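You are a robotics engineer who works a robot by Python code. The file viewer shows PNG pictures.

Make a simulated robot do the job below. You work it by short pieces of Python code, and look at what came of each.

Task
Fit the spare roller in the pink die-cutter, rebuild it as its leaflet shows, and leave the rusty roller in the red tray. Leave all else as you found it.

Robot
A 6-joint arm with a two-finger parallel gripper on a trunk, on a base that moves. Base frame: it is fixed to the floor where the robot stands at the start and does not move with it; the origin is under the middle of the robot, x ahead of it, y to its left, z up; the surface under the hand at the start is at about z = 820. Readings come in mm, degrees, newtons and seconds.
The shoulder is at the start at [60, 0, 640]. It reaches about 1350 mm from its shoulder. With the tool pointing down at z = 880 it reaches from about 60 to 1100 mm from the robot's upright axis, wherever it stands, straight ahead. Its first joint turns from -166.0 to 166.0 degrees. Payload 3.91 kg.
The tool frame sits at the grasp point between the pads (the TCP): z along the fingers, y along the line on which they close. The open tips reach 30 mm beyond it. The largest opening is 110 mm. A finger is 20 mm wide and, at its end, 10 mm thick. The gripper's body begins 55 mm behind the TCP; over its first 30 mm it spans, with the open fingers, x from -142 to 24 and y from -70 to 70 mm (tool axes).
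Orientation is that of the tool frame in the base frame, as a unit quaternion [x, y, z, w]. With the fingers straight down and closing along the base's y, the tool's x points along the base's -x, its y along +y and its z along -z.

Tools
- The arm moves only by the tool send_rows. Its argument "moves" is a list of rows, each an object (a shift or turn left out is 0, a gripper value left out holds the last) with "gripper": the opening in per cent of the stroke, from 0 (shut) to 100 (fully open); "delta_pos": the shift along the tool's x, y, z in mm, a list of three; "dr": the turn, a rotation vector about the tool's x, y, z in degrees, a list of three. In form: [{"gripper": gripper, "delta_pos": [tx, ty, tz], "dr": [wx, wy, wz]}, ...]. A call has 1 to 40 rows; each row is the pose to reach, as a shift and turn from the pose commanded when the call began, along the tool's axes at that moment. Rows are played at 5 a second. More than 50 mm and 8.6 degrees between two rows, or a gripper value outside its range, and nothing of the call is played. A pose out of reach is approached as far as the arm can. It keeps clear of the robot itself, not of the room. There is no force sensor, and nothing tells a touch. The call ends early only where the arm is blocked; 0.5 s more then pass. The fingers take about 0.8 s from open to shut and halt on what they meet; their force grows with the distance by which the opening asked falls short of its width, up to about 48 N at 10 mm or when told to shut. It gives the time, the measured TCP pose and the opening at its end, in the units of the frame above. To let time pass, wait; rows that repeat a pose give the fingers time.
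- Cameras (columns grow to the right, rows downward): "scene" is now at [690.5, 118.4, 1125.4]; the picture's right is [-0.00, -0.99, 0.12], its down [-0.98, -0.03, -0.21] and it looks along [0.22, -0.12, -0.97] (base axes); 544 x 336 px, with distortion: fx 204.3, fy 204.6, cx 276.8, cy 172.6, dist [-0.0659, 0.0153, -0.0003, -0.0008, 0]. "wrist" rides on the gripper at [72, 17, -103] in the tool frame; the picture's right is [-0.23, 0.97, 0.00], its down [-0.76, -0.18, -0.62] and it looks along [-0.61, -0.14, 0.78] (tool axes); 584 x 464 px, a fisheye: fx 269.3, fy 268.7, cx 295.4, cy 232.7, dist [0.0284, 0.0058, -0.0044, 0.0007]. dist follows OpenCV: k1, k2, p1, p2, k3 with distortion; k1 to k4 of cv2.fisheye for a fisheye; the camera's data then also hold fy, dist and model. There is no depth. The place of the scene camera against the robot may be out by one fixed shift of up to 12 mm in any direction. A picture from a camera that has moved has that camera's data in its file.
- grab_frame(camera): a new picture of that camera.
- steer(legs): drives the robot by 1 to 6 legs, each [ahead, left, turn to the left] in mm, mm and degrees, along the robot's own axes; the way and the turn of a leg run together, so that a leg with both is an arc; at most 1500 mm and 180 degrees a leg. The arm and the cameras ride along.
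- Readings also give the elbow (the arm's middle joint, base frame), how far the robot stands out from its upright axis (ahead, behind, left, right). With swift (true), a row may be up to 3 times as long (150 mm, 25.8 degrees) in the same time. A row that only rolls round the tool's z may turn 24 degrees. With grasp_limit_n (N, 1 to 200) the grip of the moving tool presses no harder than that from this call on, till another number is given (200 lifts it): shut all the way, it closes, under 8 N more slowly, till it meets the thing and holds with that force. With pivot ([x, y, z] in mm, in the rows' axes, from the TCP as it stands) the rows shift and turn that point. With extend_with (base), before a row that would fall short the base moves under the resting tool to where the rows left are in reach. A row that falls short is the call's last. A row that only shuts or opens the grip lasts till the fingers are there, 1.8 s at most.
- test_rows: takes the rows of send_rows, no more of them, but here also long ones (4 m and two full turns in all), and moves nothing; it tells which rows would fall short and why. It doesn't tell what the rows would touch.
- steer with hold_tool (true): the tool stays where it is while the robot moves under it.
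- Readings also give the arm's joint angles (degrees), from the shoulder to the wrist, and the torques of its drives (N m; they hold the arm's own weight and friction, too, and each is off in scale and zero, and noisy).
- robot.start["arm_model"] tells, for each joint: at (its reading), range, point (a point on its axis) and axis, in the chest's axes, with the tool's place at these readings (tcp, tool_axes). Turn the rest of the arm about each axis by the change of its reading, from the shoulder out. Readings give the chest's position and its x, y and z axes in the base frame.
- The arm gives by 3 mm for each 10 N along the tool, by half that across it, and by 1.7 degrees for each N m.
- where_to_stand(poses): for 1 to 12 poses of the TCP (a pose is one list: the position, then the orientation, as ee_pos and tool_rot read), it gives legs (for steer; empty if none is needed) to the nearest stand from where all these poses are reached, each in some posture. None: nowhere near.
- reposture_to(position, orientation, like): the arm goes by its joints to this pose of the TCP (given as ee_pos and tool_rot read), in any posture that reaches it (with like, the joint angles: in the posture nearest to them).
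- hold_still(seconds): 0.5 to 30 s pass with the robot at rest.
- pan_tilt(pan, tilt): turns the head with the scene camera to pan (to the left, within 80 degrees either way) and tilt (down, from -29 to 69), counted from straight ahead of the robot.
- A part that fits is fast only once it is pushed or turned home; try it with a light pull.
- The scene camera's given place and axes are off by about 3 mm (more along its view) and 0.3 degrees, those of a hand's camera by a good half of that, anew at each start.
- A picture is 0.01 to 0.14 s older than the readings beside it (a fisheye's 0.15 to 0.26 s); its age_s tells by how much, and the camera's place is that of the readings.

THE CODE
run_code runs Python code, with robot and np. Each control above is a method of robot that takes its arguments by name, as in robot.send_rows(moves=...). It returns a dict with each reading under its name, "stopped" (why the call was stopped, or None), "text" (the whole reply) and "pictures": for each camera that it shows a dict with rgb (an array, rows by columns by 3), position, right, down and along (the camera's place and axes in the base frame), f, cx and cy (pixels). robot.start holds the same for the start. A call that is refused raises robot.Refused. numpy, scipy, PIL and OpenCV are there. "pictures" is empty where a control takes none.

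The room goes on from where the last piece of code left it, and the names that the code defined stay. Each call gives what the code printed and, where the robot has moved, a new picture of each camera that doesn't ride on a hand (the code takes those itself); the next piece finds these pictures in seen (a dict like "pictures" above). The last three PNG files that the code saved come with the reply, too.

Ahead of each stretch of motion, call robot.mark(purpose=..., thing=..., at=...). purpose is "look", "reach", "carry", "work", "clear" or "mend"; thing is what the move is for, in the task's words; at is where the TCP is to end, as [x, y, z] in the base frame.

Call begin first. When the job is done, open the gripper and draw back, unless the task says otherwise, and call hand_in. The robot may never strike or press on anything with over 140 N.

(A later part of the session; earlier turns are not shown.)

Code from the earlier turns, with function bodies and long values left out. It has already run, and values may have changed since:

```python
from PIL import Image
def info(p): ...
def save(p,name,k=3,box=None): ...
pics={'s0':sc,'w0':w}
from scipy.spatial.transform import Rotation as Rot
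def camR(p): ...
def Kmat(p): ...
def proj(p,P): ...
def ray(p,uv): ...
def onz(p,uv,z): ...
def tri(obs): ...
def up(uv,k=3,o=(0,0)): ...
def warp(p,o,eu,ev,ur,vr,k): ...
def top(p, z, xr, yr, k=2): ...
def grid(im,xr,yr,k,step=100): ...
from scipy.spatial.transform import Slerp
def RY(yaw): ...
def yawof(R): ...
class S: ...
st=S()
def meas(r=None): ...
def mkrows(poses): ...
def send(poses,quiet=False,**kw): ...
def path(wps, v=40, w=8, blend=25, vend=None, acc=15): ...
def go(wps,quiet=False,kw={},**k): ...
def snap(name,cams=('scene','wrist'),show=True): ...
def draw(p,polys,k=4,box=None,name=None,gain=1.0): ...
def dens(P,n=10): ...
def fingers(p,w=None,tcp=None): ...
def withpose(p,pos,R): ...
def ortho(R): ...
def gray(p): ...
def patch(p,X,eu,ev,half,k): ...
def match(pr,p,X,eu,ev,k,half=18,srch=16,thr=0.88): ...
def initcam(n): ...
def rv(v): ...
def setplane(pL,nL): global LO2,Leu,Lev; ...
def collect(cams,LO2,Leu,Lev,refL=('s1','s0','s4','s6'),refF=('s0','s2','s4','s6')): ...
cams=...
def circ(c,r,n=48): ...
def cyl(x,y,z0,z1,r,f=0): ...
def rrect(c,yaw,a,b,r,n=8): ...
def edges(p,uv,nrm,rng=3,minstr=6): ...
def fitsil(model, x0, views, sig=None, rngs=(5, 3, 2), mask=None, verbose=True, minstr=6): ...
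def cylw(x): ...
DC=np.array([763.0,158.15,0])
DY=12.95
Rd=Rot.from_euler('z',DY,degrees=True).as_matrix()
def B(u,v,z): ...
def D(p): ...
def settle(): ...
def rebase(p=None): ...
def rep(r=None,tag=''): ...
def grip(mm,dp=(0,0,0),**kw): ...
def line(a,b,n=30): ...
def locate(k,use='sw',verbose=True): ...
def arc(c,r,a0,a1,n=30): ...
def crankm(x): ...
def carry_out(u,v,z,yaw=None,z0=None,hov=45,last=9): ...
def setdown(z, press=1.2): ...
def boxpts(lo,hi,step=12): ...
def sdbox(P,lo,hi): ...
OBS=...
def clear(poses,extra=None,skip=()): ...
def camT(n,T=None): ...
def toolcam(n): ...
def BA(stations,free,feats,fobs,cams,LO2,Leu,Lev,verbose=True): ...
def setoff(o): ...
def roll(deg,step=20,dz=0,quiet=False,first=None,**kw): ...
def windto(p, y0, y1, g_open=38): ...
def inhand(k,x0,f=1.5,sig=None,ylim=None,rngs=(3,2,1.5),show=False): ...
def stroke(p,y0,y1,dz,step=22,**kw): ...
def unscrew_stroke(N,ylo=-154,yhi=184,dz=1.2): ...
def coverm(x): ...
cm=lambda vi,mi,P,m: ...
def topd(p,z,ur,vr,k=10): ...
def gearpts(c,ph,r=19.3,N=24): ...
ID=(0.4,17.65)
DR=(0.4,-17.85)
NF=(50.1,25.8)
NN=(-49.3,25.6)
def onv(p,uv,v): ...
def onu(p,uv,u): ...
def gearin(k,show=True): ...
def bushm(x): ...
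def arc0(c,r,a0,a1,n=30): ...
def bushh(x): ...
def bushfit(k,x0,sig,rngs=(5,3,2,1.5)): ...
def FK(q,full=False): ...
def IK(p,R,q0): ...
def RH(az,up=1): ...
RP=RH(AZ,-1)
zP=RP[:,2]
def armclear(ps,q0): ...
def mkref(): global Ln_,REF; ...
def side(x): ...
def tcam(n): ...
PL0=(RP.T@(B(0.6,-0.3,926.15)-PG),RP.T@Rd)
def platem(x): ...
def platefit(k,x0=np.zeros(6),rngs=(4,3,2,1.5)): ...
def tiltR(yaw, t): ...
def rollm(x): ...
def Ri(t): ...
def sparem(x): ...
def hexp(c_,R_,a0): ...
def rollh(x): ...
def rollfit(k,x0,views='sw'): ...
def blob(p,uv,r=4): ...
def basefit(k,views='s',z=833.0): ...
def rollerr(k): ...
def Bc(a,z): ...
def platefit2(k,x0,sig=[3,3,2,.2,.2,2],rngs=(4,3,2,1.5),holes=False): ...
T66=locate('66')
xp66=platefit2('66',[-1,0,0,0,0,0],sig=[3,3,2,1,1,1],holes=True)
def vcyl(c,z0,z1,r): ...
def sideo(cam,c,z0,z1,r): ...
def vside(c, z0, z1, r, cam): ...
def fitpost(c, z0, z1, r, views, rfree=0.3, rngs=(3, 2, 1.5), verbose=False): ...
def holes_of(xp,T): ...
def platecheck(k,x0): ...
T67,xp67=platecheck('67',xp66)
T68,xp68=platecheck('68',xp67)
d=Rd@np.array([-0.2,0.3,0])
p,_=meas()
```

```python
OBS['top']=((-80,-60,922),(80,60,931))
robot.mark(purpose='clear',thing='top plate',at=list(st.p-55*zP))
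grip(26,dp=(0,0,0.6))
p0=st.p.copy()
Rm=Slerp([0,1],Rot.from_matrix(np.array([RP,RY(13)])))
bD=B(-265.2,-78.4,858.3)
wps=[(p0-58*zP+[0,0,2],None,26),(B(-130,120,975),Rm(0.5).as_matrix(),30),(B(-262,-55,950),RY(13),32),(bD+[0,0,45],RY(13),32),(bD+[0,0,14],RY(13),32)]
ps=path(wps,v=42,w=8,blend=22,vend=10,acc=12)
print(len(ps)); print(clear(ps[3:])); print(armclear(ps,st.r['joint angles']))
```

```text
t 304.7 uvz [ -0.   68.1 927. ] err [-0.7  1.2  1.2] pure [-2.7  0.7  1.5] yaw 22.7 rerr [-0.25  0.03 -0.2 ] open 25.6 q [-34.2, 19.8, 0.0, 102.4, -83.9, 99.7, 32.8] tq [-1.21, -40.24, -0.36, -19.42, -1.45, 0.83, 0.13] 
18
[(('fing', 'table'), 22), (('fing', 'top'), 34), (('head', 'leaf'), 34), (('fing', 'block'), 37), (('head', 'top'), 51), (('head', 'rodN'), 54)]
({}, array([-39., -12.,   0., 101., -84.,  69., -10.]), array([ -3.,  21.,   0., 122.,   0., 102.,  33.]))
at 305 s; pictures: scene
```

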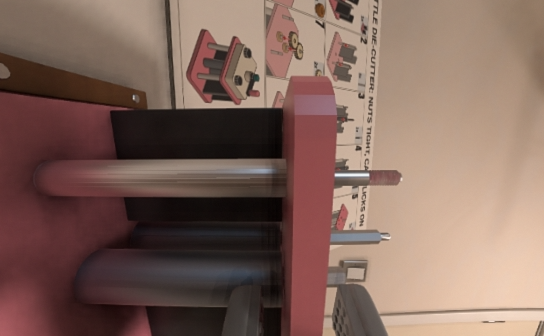

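```python
send(ps[:3],True) if False else None
robot.mark(purpose='reach',thing='brass bush',at=list(bD))
send(ps); settle(); rep(); snap('70')
T70=locate('70')
def tablefit(k,c,z0,z1,r,f=.5,views='sw',sig=[3,3,.3,.15],rngs=(4,3,2,1.5),show=True,box=None):
    vs=[cams[v+k] for v in views]
    def mdl(x):
        C=B(x[0],x[1],0); return [(cyl(C[0],C[1],z0+x[2],z1+x[2],x[3],f),'hull')]
    x=fitsil(mdl,[c[0],c[1],0,r],vs,sig=sig,rngs=rngs,minstr=4)
    if show:
        ims=[]
        for v in vs:
            uv=proj(v,B(x[0],x[1],z1)); bx=(int(uv[0]-45),int(uv[1]-45),int(uv[0]+45),int(uv[1]+45))
            ims.append(draw(v,[circ(B(x[0],x[1],z1+x[2]),x[3]),circ(B(x[0],x[1],z0+x[2]),x[3])],8,bx,gain=1.2))
        Image.fromarray(np.hstack(ims)).save('a.png')
    return x
xb=tablefit('70',(-265.2,-78.4),826.4,834,10.28)
```

```text
t 309.2 uvz [-268.1  -78.   871.5] err [-2.9  0.4 -0.8] pure [-4.9 -0.1 -0.5] yaw 13.1 rerr [0.1  0.13 0.1 ] open 30.8 q [-2.8, -11.1, 0.0, 122.0, 0.0, 69.0, -10.1] tq [-1.52, -12.03, -0.05, -20.96, -0.03, -0.08, 0.02] 
 t 309.7 uvz [-268.1  -78.   871.5] err [-2.9  0.4 -0.8] pure [-4.9 -0.1 -0.5] yaw 13.1 rerr [0.1  0.13 0.1 ] open 30.8 q [-2.8, -11.1, 0.0, 122.0, 0.0, 69.0, -10.1] tq [-1.61, -12.22, -0.05, -21.26, -0.11, -0.14, 0.04] 
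locate 70 [-268.09  -77.95  871.5 ] d [0. 0. 0.] [0. 0. 0.] {}
[-265.66  -77.72   -0.32   10.42] [(86, 0.19), (50, 0.14)]
at 310 s; pictures: scene, s.png, w.png, a.png
```

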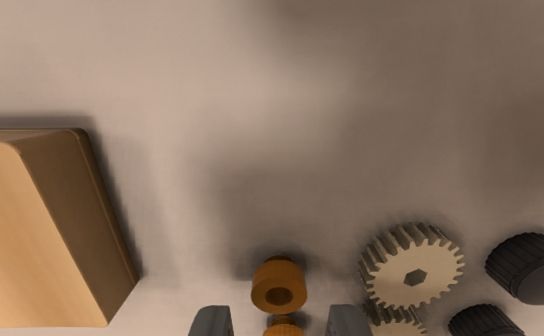

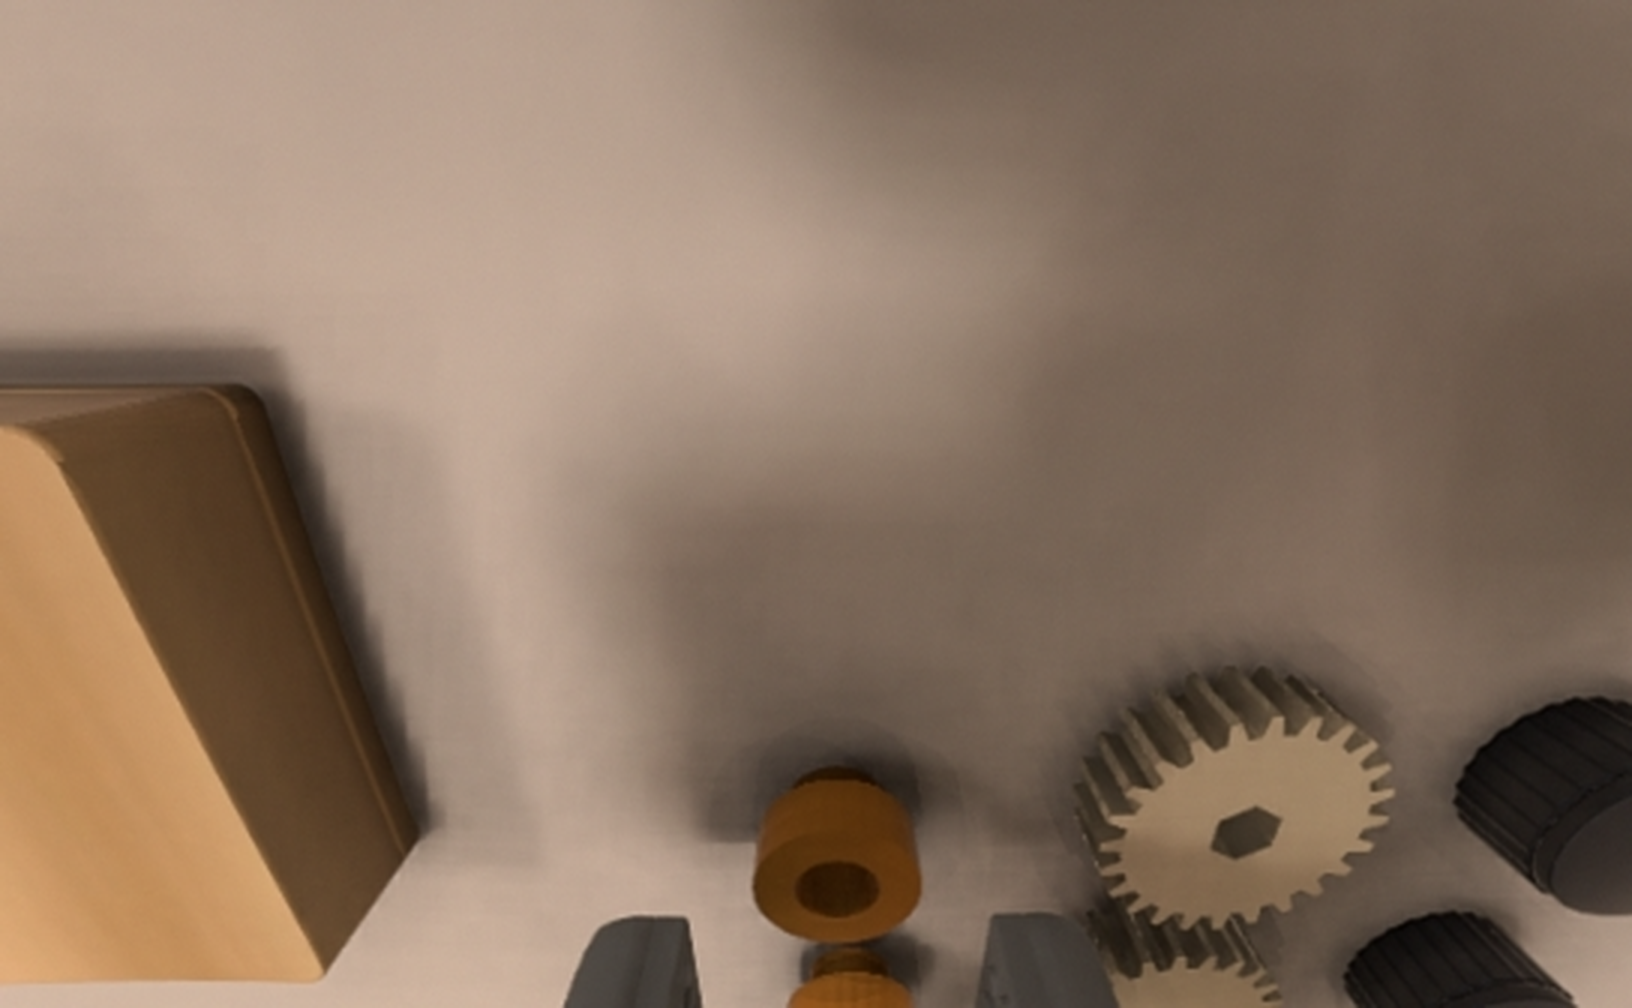

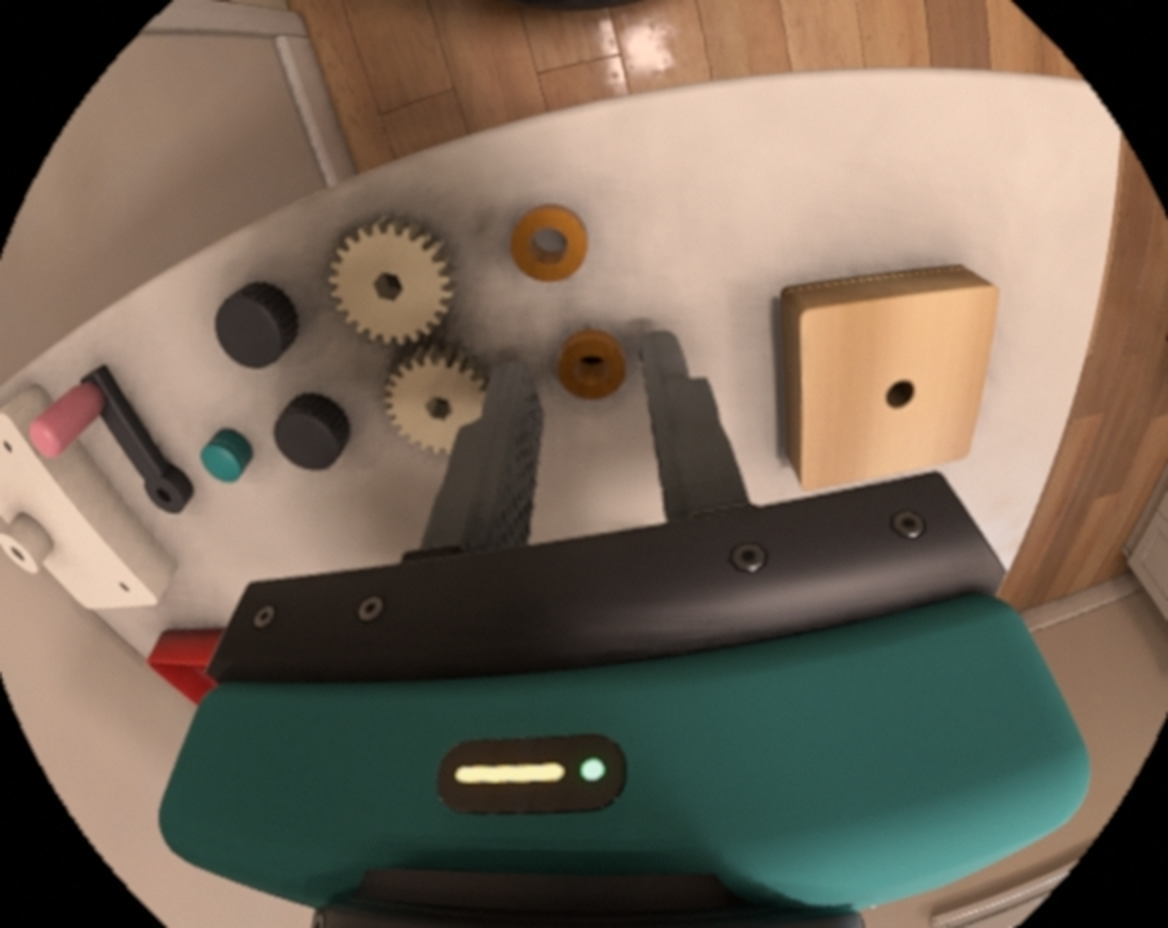

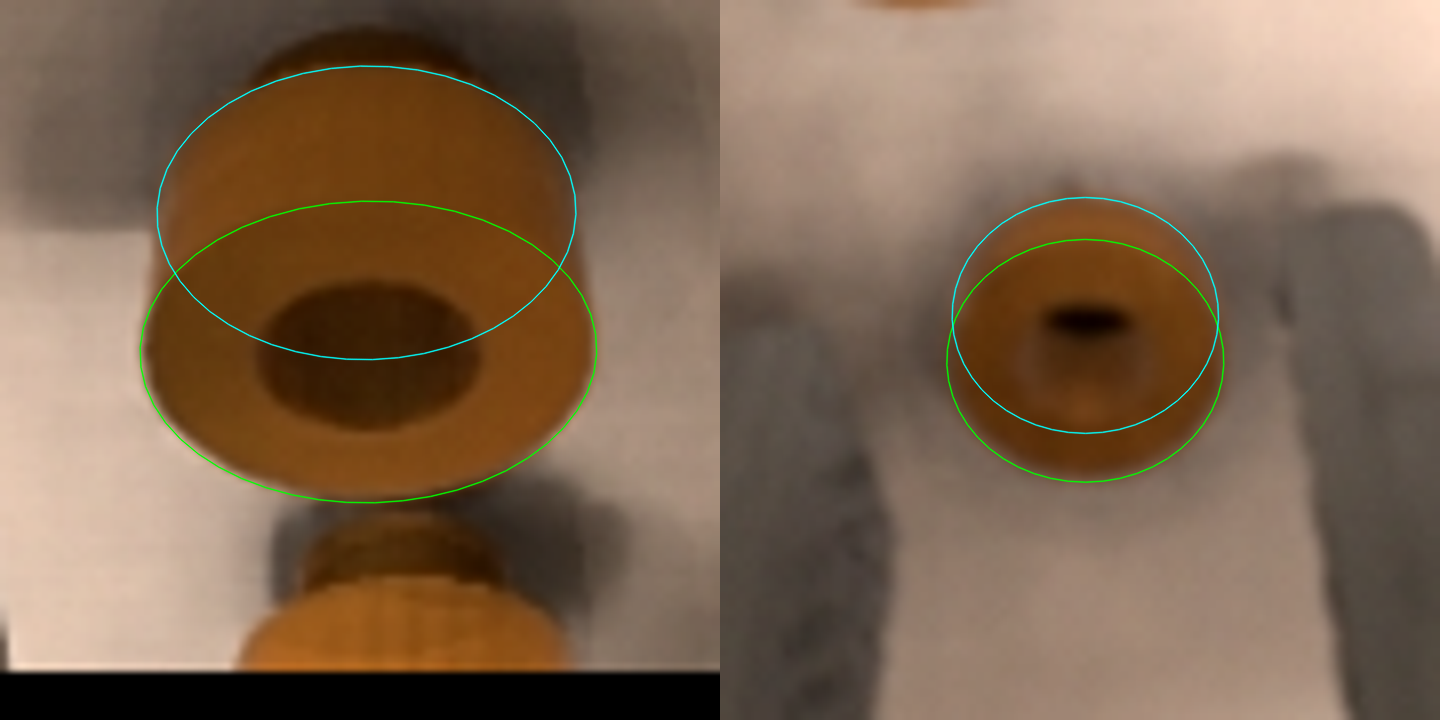

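```python
rebase()
go([(B(-265.6,-77.7,864),None,None),(B(-265.6,-77.7,858.0),None,None)],v=8,acc=8,blend=3)
send([(st.p,st.R,0)],grasp_limit_n=30)
def carry_up(tgt,yaw=103,zt=None,v=42):
    p=D(st.p); t=D(tgt); zt=zt or t[2]+14
    wps=[(B(p[0],p[1],p[2]+55),None,None)]
    if p[1]<-150: wps.append((B(-268,-95,990),None,None))
    wps+=[(B(-170,-35,zt-10),(13+yaw)/2,None),(B(t[0]-12,t[1],zt),yaw,None),(tgt,yaw,None)]
    return path(wps,v=v,w=8,blend=30,vend=8,acc=12)
ps=carry_up(B(0.4,-17.3,1035))
hb=np.array([[a,b,c] for a in(-10,10) for b in(-10,10) for c in(24,38)],float)
print(len(ps),clear(ps[2:-2],extra=hb),armclear(ps,st.r['joint angles']))
robot.mark(purpose='carry',thing='brass bush',at=list(B(0.4,-17.5,961.5)))
setoff((-1.5,0,0))
ps=carry_up(B(0.4,-17.3,1035))
send(ps); settle(); rep(); snap('71')
```

```text
t 310.7 uvz [-262.8  -75.6  858.2] err [2.8 2.1 0.2] pure [-2.1  2.1 -0.3] yaw 13.1 rerr [-0.01  0.11  0.1 ] open 30.8 q [-3.0, -10.3, 0.0, 122.8, 0.0, 67.5, -10.0] tq [-1.36, -12.95, -0.35, -20.04, -0.04, -0.19, -0.09] 
 t 311.4 uvz [-263.1  -76.   858. ] err [2.5 1.7 0. ] pure [-2.4  1.6 -0.5] yaw 13.1 rerr [-0.03  0.23  0.1 ] open 20.0 q [-2.9, -10.3, 0.0, 122.8, 0.0, 67.5, -10.0] tq [-1.53, -12.63, -0.2, -20.85, -0.13, -0.04, 0.06] 
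17 [(('held', 'shaft'), 17), (('fing', 'shaft'), 24), (('head', 'leaf'), 50), (('held', 'rodN'), 55), (('held', 'table'), 61), (('fing', 'rodN'), 61)] ({}, array([-11., -11.,   0.,  79.,  -0.,  69., -92.]), array([ -3.,  12.,   0., 122.,   0.,  89., -10.]))
 t 316.0 uvz [  -2.   -16.5 1037.2] err [-2.4  0.8  2.2] pure [-3.9  0.8  2.2] yaw 102.9 rerr [-0.09  0.07 -0.09] open 20.0 q [-11.3, 11.8, 0.0, 79.3, -0.1, 88.8, -91.6] tq [-0.88, -36.13, -0.54, -20.37, 0.03, -0.01, 0.03] 
 t 316.5 uvz [  -1.9  -16.6 1037.1] err [-2.3  0.7  2.1] pure [-3.8  0.7  2.1] yaw 102.9 rerr [-0.02  0.16 -0.09] open 20.0 q [-11.3, 11.8, 0.0, 79.3, -0.1, 88.8, -91.6] tq [-1.26, -35.95, 0.01, -21.31, -0.02, 0.0, 0.04]
at 316 s; pictures: scene, s.png, w.png
```

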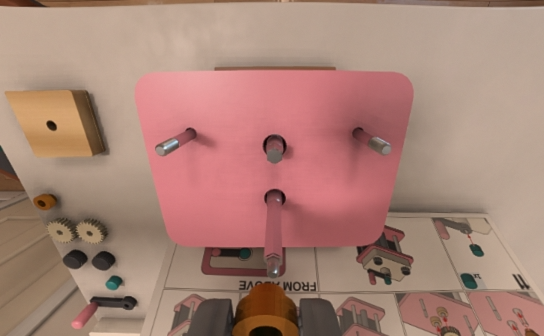

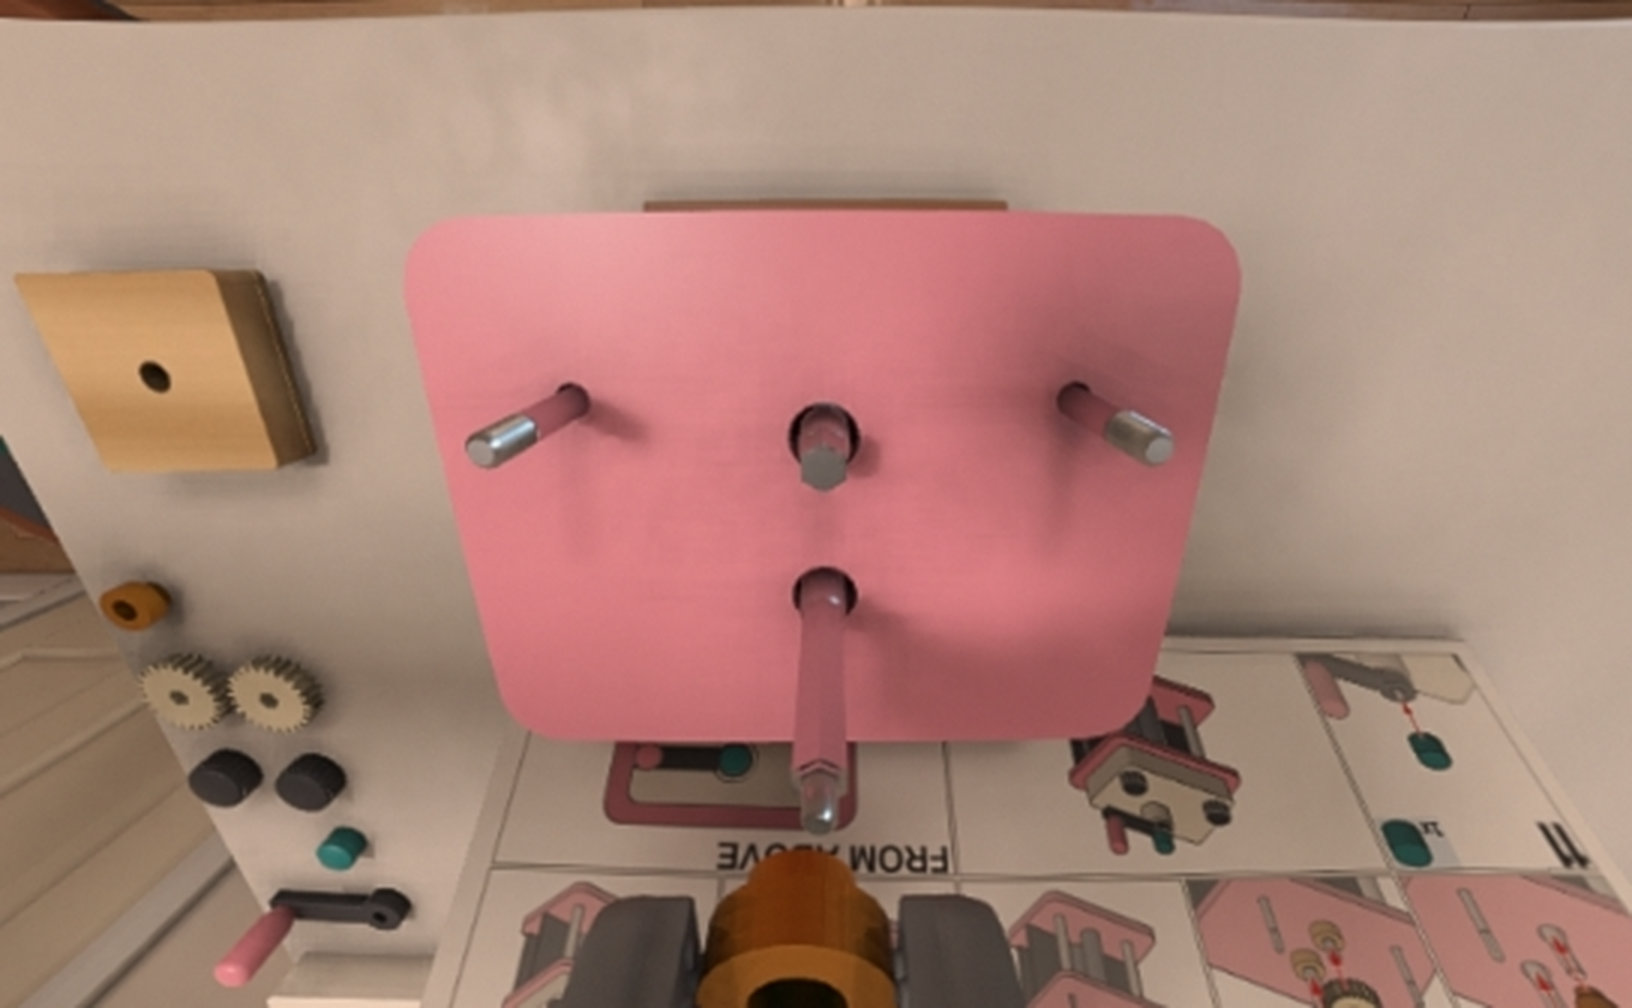

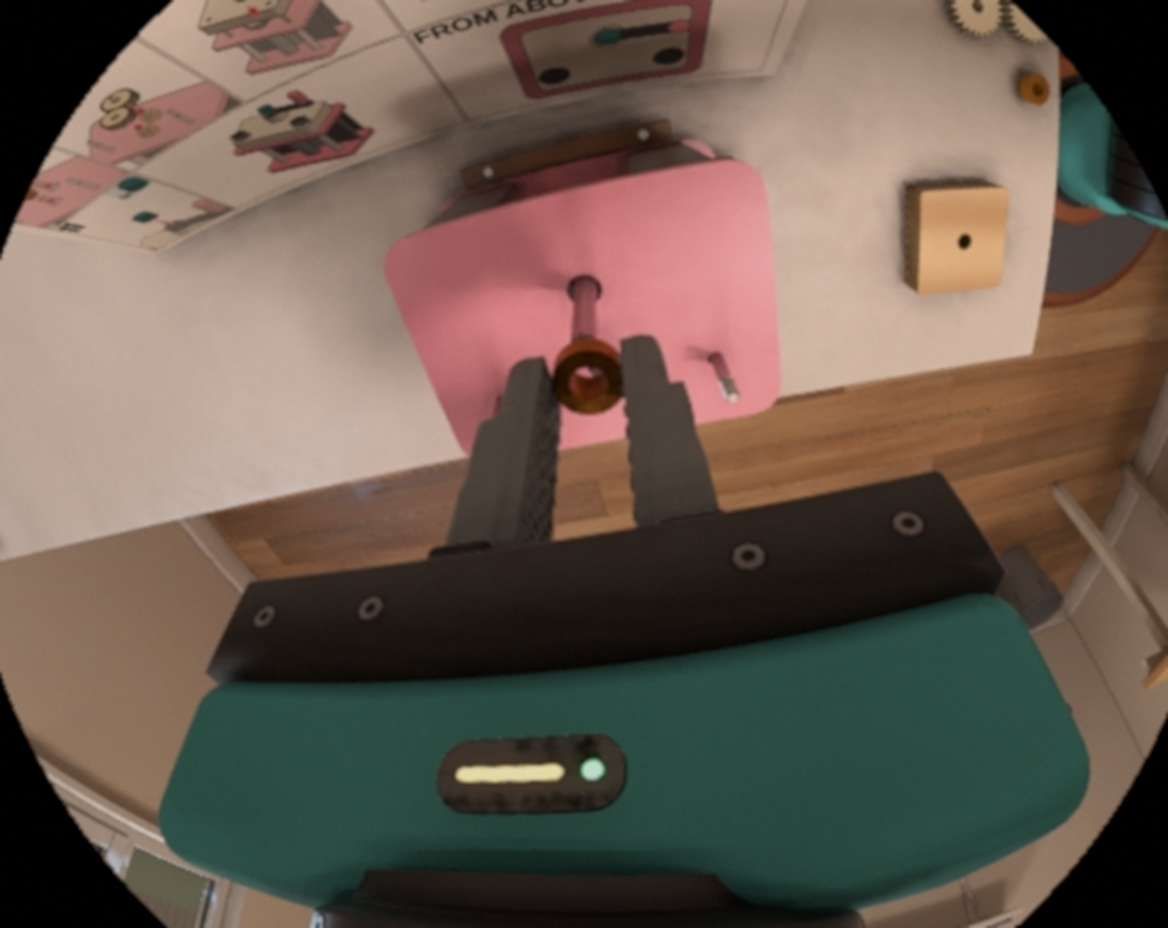

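```python
xb=bushfit('71',[-2.3,0.1,-24.3,7.58,6.07,10.28,6.56,5.15],[2,1,1,.05,.05,.05,.05,.05])
def topfit(k,x0=(0.4,0,930.2,0),show='b.png',views='sw',rngs=(5,3,2,1.5),vmin=-70):
    vs=[camT(c+k) for c in views]
    def mdl(x):
        return [(rrect(B(x[0],x[1],x[2]),DY+x[3],159.3,119.7,14.2),'curve')]
    def mk(vi,mi,P,m):
        Q=(P-DC)@Rd
        if views[vi]=='s': return (Q[:,1]>vmin)&(m[:,1]<280)
        return (m[:,1]<235)&~((m[:,1]>160)&(m[:,0]>215)&(m[:,0]<365))
    x=fitsil(mdl,x0,vs,sig=[3,3,2,.5],rngs=rngs,mask=mk,minstr=4)
    if show:
        c=B(x[0],x[1],x[2]); Rz=rv([0,0,DY+x[3]])
        pol=[mdl(x)[0][0]]+[circ(c+Rz@np.array([a,b,0]),r) for a,b,r in [(49.65,26.1,3.3),(-49.65,26.1,3.3),(0,17.75,6.8),(0,-17.75,6.8)]]
        a=draw(camT('s'+k),pol,4,(100,40,440,336)); b=draw(camT('w'+k),pol,4,(130,50,470,250)); Image.fromarray(np.vstack([a,b])).save(show)
    return x
xt=topfit('71')
```

```text
[ -0.72   0.12 -24.63   7.6    6.09  10.29   6.58   5.16] [(31, 0.14), (21, 0.13), (9, 0.53), (18, 0.23), 0, (17, 0.08), 0, 0, (25, 0.39), (11, 0.21)]
[  0.47   2.16 929.39  -0.02] [(402, 0.12), (198, 0.22)]
at 316 s; pictures: a.png, b.png
```

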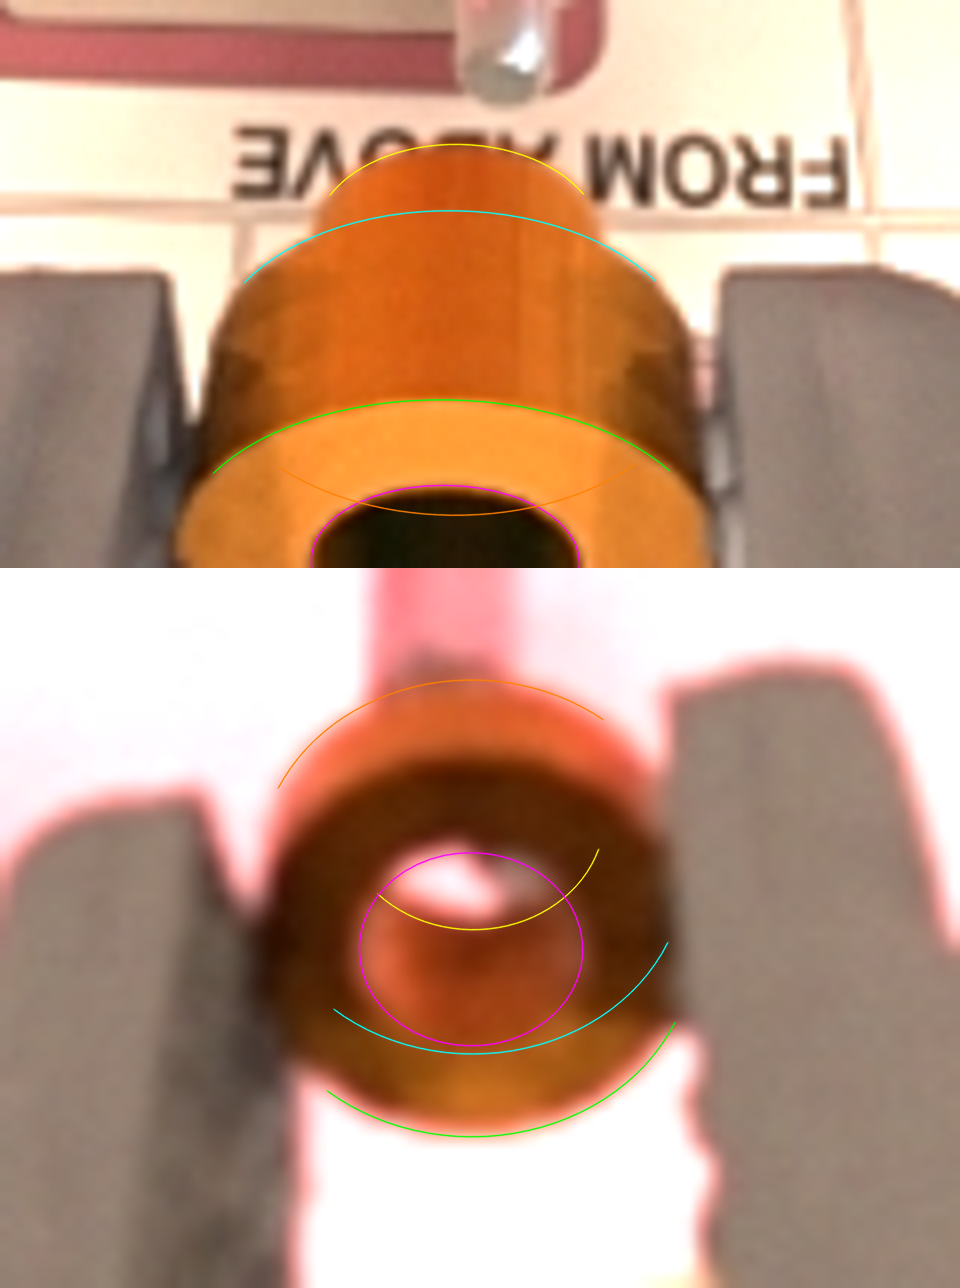

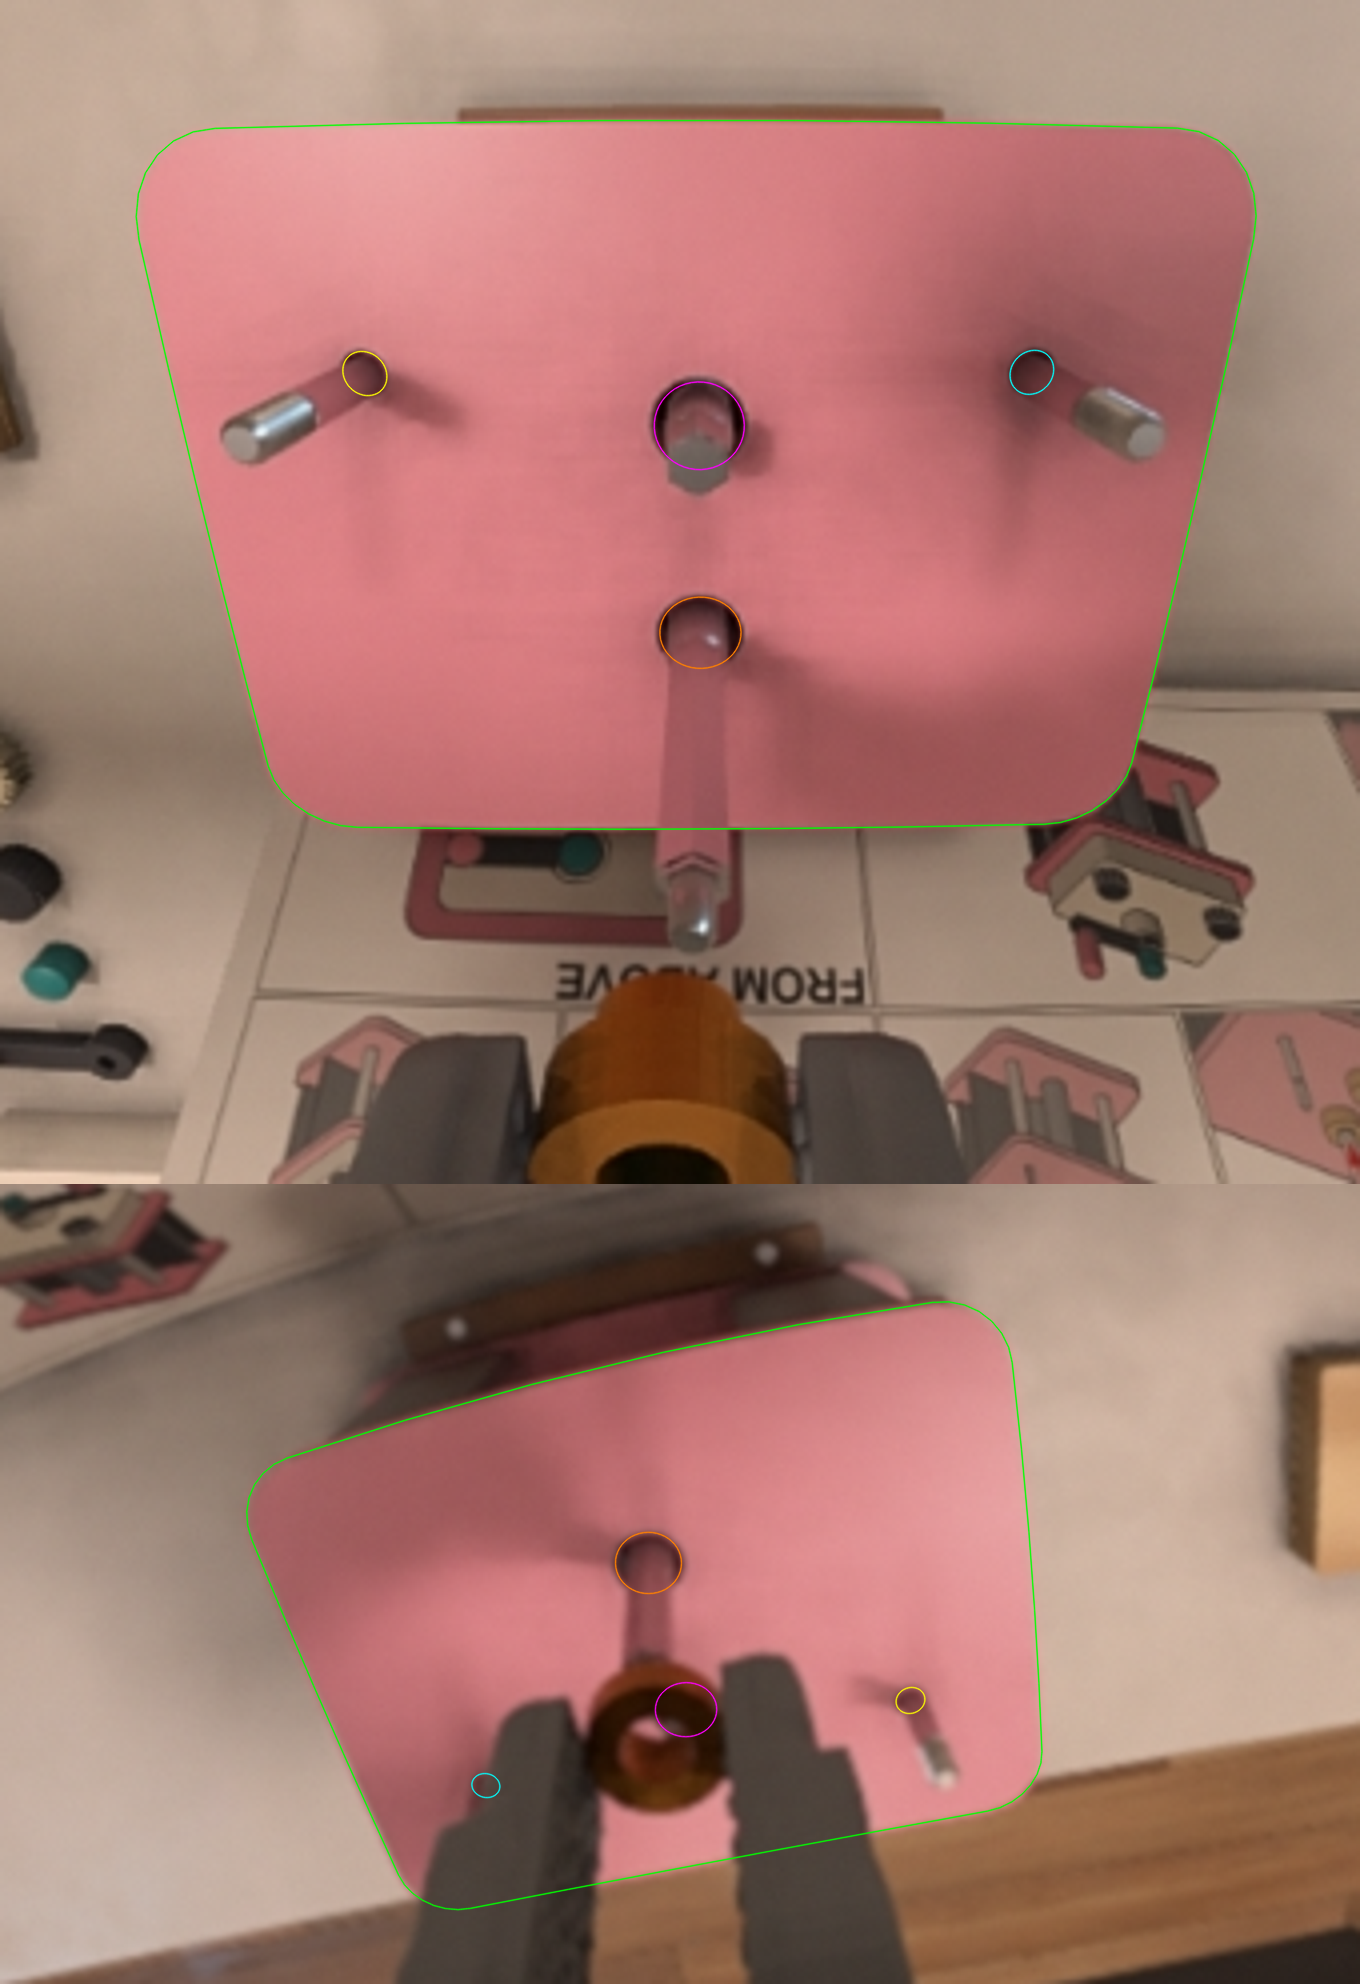

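```python
PC=np.array([0.4,0.0,930.2]); HD=(0.4,-17.75); HI=(0.4,17.75)
def loc2(k,show=None,x0=None,**kw):
    t,R=pics['s'+k]['tcp']
    x=topfit(k,x0 if x0 is not None else (0.4,1.0,930.0,0),show,**kw)
    t2=t-Rd@(x[:3]-PC)
    for c in 'sw': cams[c+k]=camT(c+k,(t2,R))
    print('loc2',k,D(t2).round(2)); return t2,R
T71=loc2('71')
def shaftfit(k,c,zt,r=4.62,zb=None,show='a.png',sig=[2,2,.3,5],a0=90,use='s',rngs=(3,2,1.5)):
    vs=[cams[v+k] for v in use]; zb=zb or zt-8
    def mdl(x):
        return [(np.vstack([hexp(B(x[0],x[1],x[2]-.5),r,x[3]),hexp(B(x[0],x[1],zb),r,x[3]),hexp(B(x[0],x[1],x[2]),r-.55,x[3])]),'hull')]
    x=fitsil(mdl,[c[0],c[1],zt,a0],vs,sig=sig,rngs=rngs,minstr=2.5,mask=lambda vi,mi,P,m:P[:,2]>zb+1)
    return x
v=cams['s71']
pol=[hexp(B(*HD,984.0),4.62,90),circ(B(*HD,984.5),2.5),circ(B(*HD,991),2.5),circ(B(*HD,992),1.6),circ(B(*HD,930.2),5),circ(B(*HD,930.2),6.8),hexp(B(*HI,948.5),4.1,90),circ(B(*HI,930.2),5),circ(B(*HI,930.2),6.8),hexp(B(*HI,948),4.62,90)]
a=draw(v,pol,12,(245,180,305,290),gain=1.2); b=draw(v,pol,12,(245,110,305,220),gain=1.2); Image.fromarray(np.hstack([a,b])).save('a.png')
draw(cams['w71'],pol,14,(265,130,325,210),'b.png',gain=1.2);
```

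```text
[  0.47   2.16 929.39  -0.02] [(402, 0.12), (198, 0.22)]
loc2 71 [  -1.93  -18.72 1037.91]
at 316 s; pictures: a.png, b.png
```

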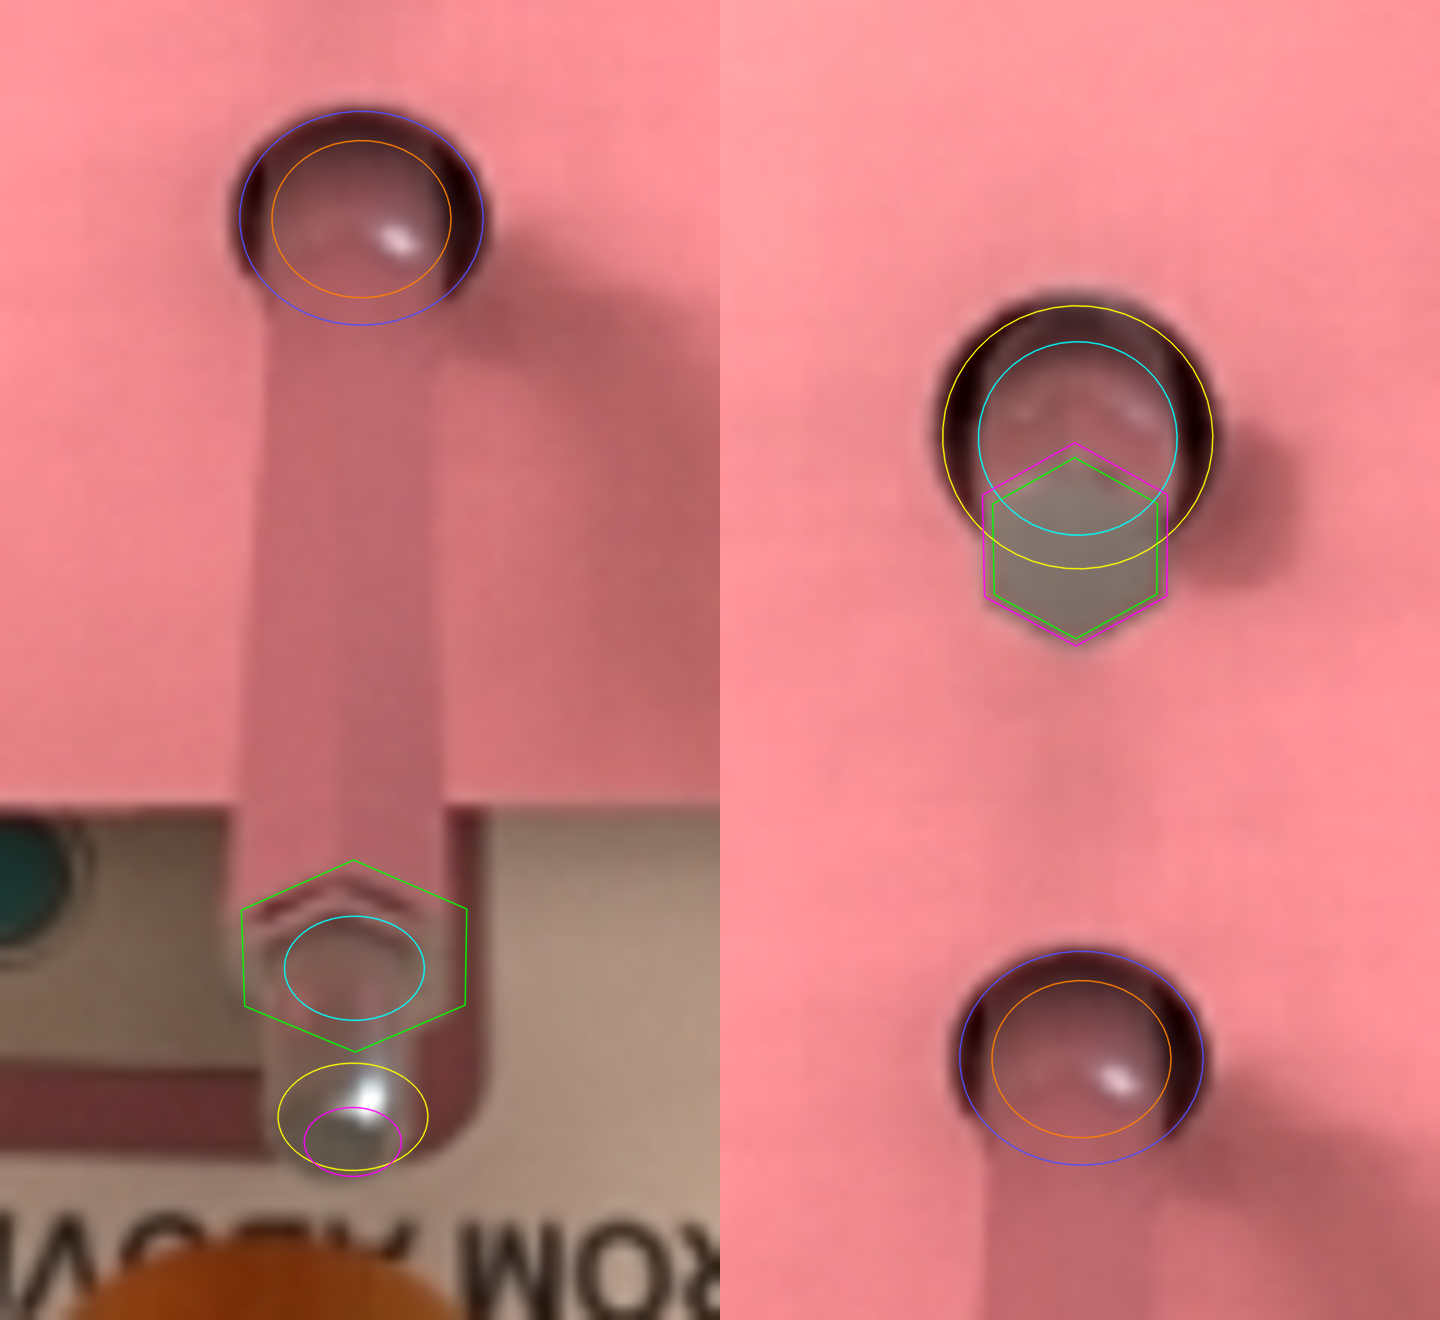

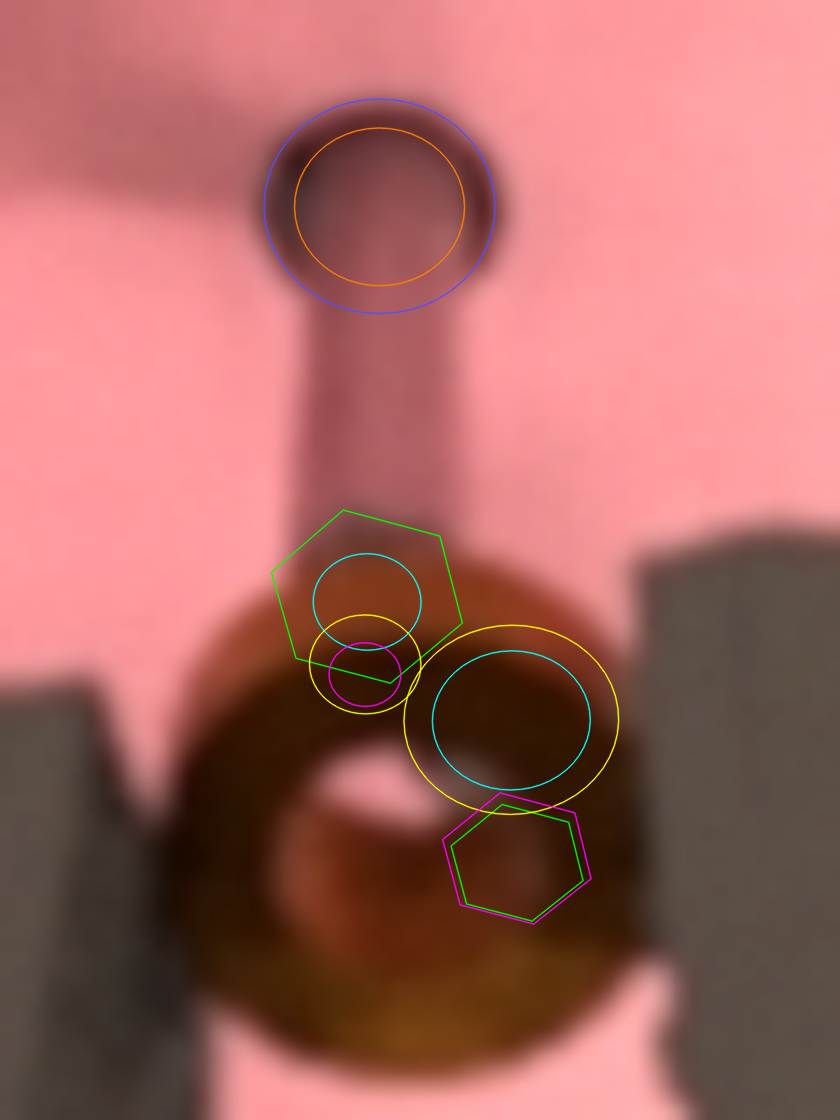

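```python
robot.mark(purpose='work',thing='brass bush',at=list(B(0.4,-17.0,962)))
rebase(T71[0])
def inoff(xy,yaw): # in-hand (fwd,left) -> uv
    return (Rd.T@rv([0,0,yaw])@np.array([xy[0],xy[1],0]))[:2]
ob=inoff(xb[:2],103); print(ob)
t=np.array([-0.1,-18.0])-ob
go([(B(*t,1032),None,None),(B(*t,1024.6),None,None)],v=5,acc=5,blend=2)
settle(); rep(); snap('72',show=False); T72=loc2('72')
print('bush at',D(T72[0])[:2]+ob, 'bottom',T72[0][2]-38.3)
v=cams['s72']; c=D(T72[0])[:2]+ob
pol=[hexp(B(*c,984.0),4.62,90),circ(B(*c,T72[0][2]-38.3),6.56)]
a=draw(v,pol,10,(235,240,305,336),gain=1.4); b=draw(cams['w72'],pol,12,(265,130,325,210),gain=1.4); Image.fromarray(np.hstack([a,b])).save('a.png')
```

```text
[-0.12284366 -0.71621319]
 t 317.4 uvz [   0.8  -15.3 1022.3] err [ 0.8  2.  -2.3] pure [-3.1  0.6  0.6] yaw 102.9 rerr [-0.02  0.16 -0.09] open 20.0 q [-11.5, 12.0, 0.0, 80.4, -0.1, 87.5, -91.5] tq [-2.21, -35.86, -0.02, -21.52, 0.09, -0.11, 0.07] 
 t 317.9 uvz [   0.8  -15.3 1022.5] err [ 0.8  2.  -2.1] pure [-3.1  0.6  0.8] yaw 102.9 rerr [-0.02  0.16 -0.09] open 20.0 q [-11.5, 12.0, 0.0, 80.4, -0.1, 87.5, -91.5] tq [-1.18, -35.72, 0.01, -21.14, 0.04, 0.01, 0.02] 
[  0.22   1.55 928.32   0.02] [(435, 0.15), (217, 0.29)]
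loc2 72 [   0.97  -16.86 1024.38]
bush at [  0.84715634 -17.57621319] bottom 986.0788331868653
at 318 s; pictures: scene, a.png
```

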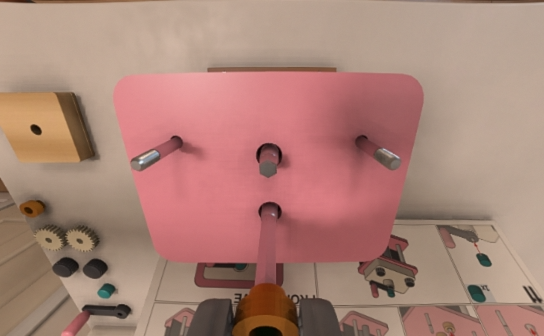

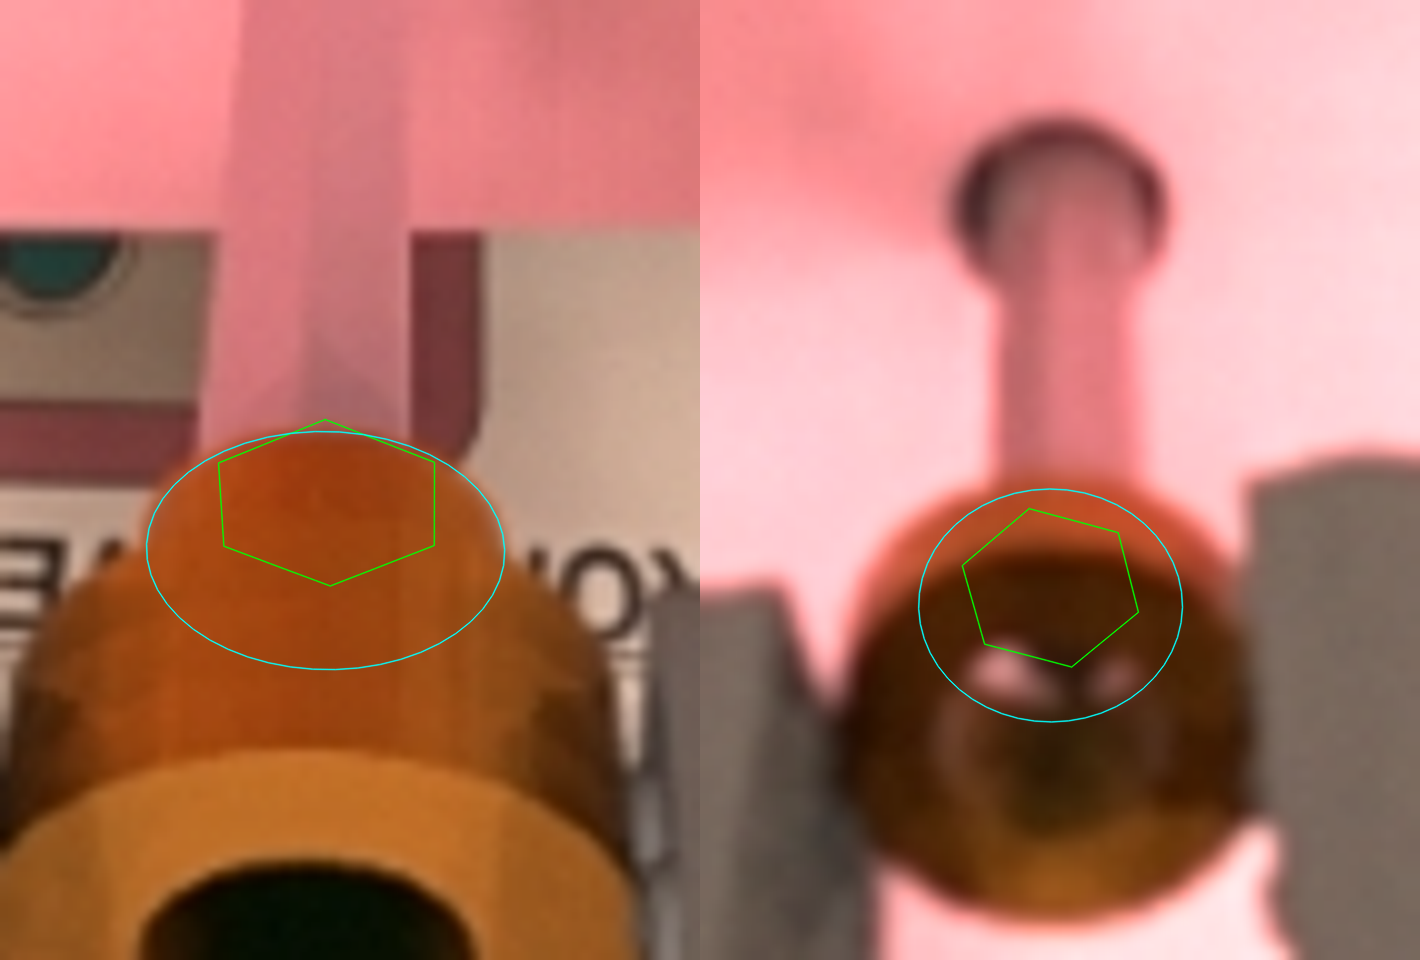

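```python
rebase(T72[0])
def zerr(): return meas()[0][2]-st.p[2]
dz72=T72[0][2]-pics['s72']['tcp'][0][2]
p=st.p+Rd@np.array([-0.8,-0.3,0])
send([(p+[0,0,-z],st.R,0) for z in(0.7,2,4,6.5)])
print(zerr()+dz72)
if zerr()+dz72<2.2:
    t=np.array(HD)-ob
    go([(B(*t,978),None,None)],v=10,acc=5)
settle(); rep(); snap('73',show=False); T73=loc2('73','b.png')
print('bush at',D(T73[0])[:2]+ob, 'bottom',T73[0][2]-38.3)
xb73=bushfit('73',xb,[2,1,1,.05,.05,.05,.05,.05])
```

```text
t 319.0 uvz [  -0.3  -15.9 1016.1] err [-0.4  1.3 -1.8] pure [-3.3  0.3  0.9] yaw 102.9 rerr [-0.02  0.16 -0.09] open 20.0 q [-11.5, 12.0, 0.0, 81.3, -0.1, 86.7, -91.4] tq [-1.97, -35.48, -0.53, -21.4, -0.15, -0.03, 0.07] 
0.10000000000002274
 t 320.3 uvz [  1.4 -16.4 975.3] err [ 0.8  0.7 -2.7] pure [-2.  -0.3 -0. ] yaw 102.9 rerr [-0.02  0.16 -0.09] open 20.0 q [-11.4, 12.1, 0.0, 85.3, -0.1, 82.5, -91.5] tq [-2.03, -36.81, -0.11, -20.69, 0.0, -0.03, 0.06] 
 t 320.8 uvz [  1.2 -16.4 975.7] err [ 0.6  0.6 -2.3] pure [-2.3 -0.4  0.4] yaw 102.9 rerr [-0.02  0.16 -0.09] open 20.0 q [-11.4, 12.1, 0.0, 85.3, -0.1, 82.5, -91.5] tq [-1.65, -35.83, -0.52, -21.89, 0.0, -0.04, 0.11] 
[  0.29   0.8  929.08   0.06] [(445, 0.17), (146, 0.29)]
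loc2 73 [  1.26 -17.23 976.82]
bush at [  1.13715634 -17.94621319] bottom 938.5166833963904
[ -0.71   0.12 -24.62   7.62   6.09  10.31   6.59   5.16] [(31, 0.15), (27, 0.2), (17, 0.15), (18, 0.11), 0, (10, 0.15), 0, 0, (21, 0.25), (16, 0.26)]
at 321 s; pictures: scene, b.png, a.png
```

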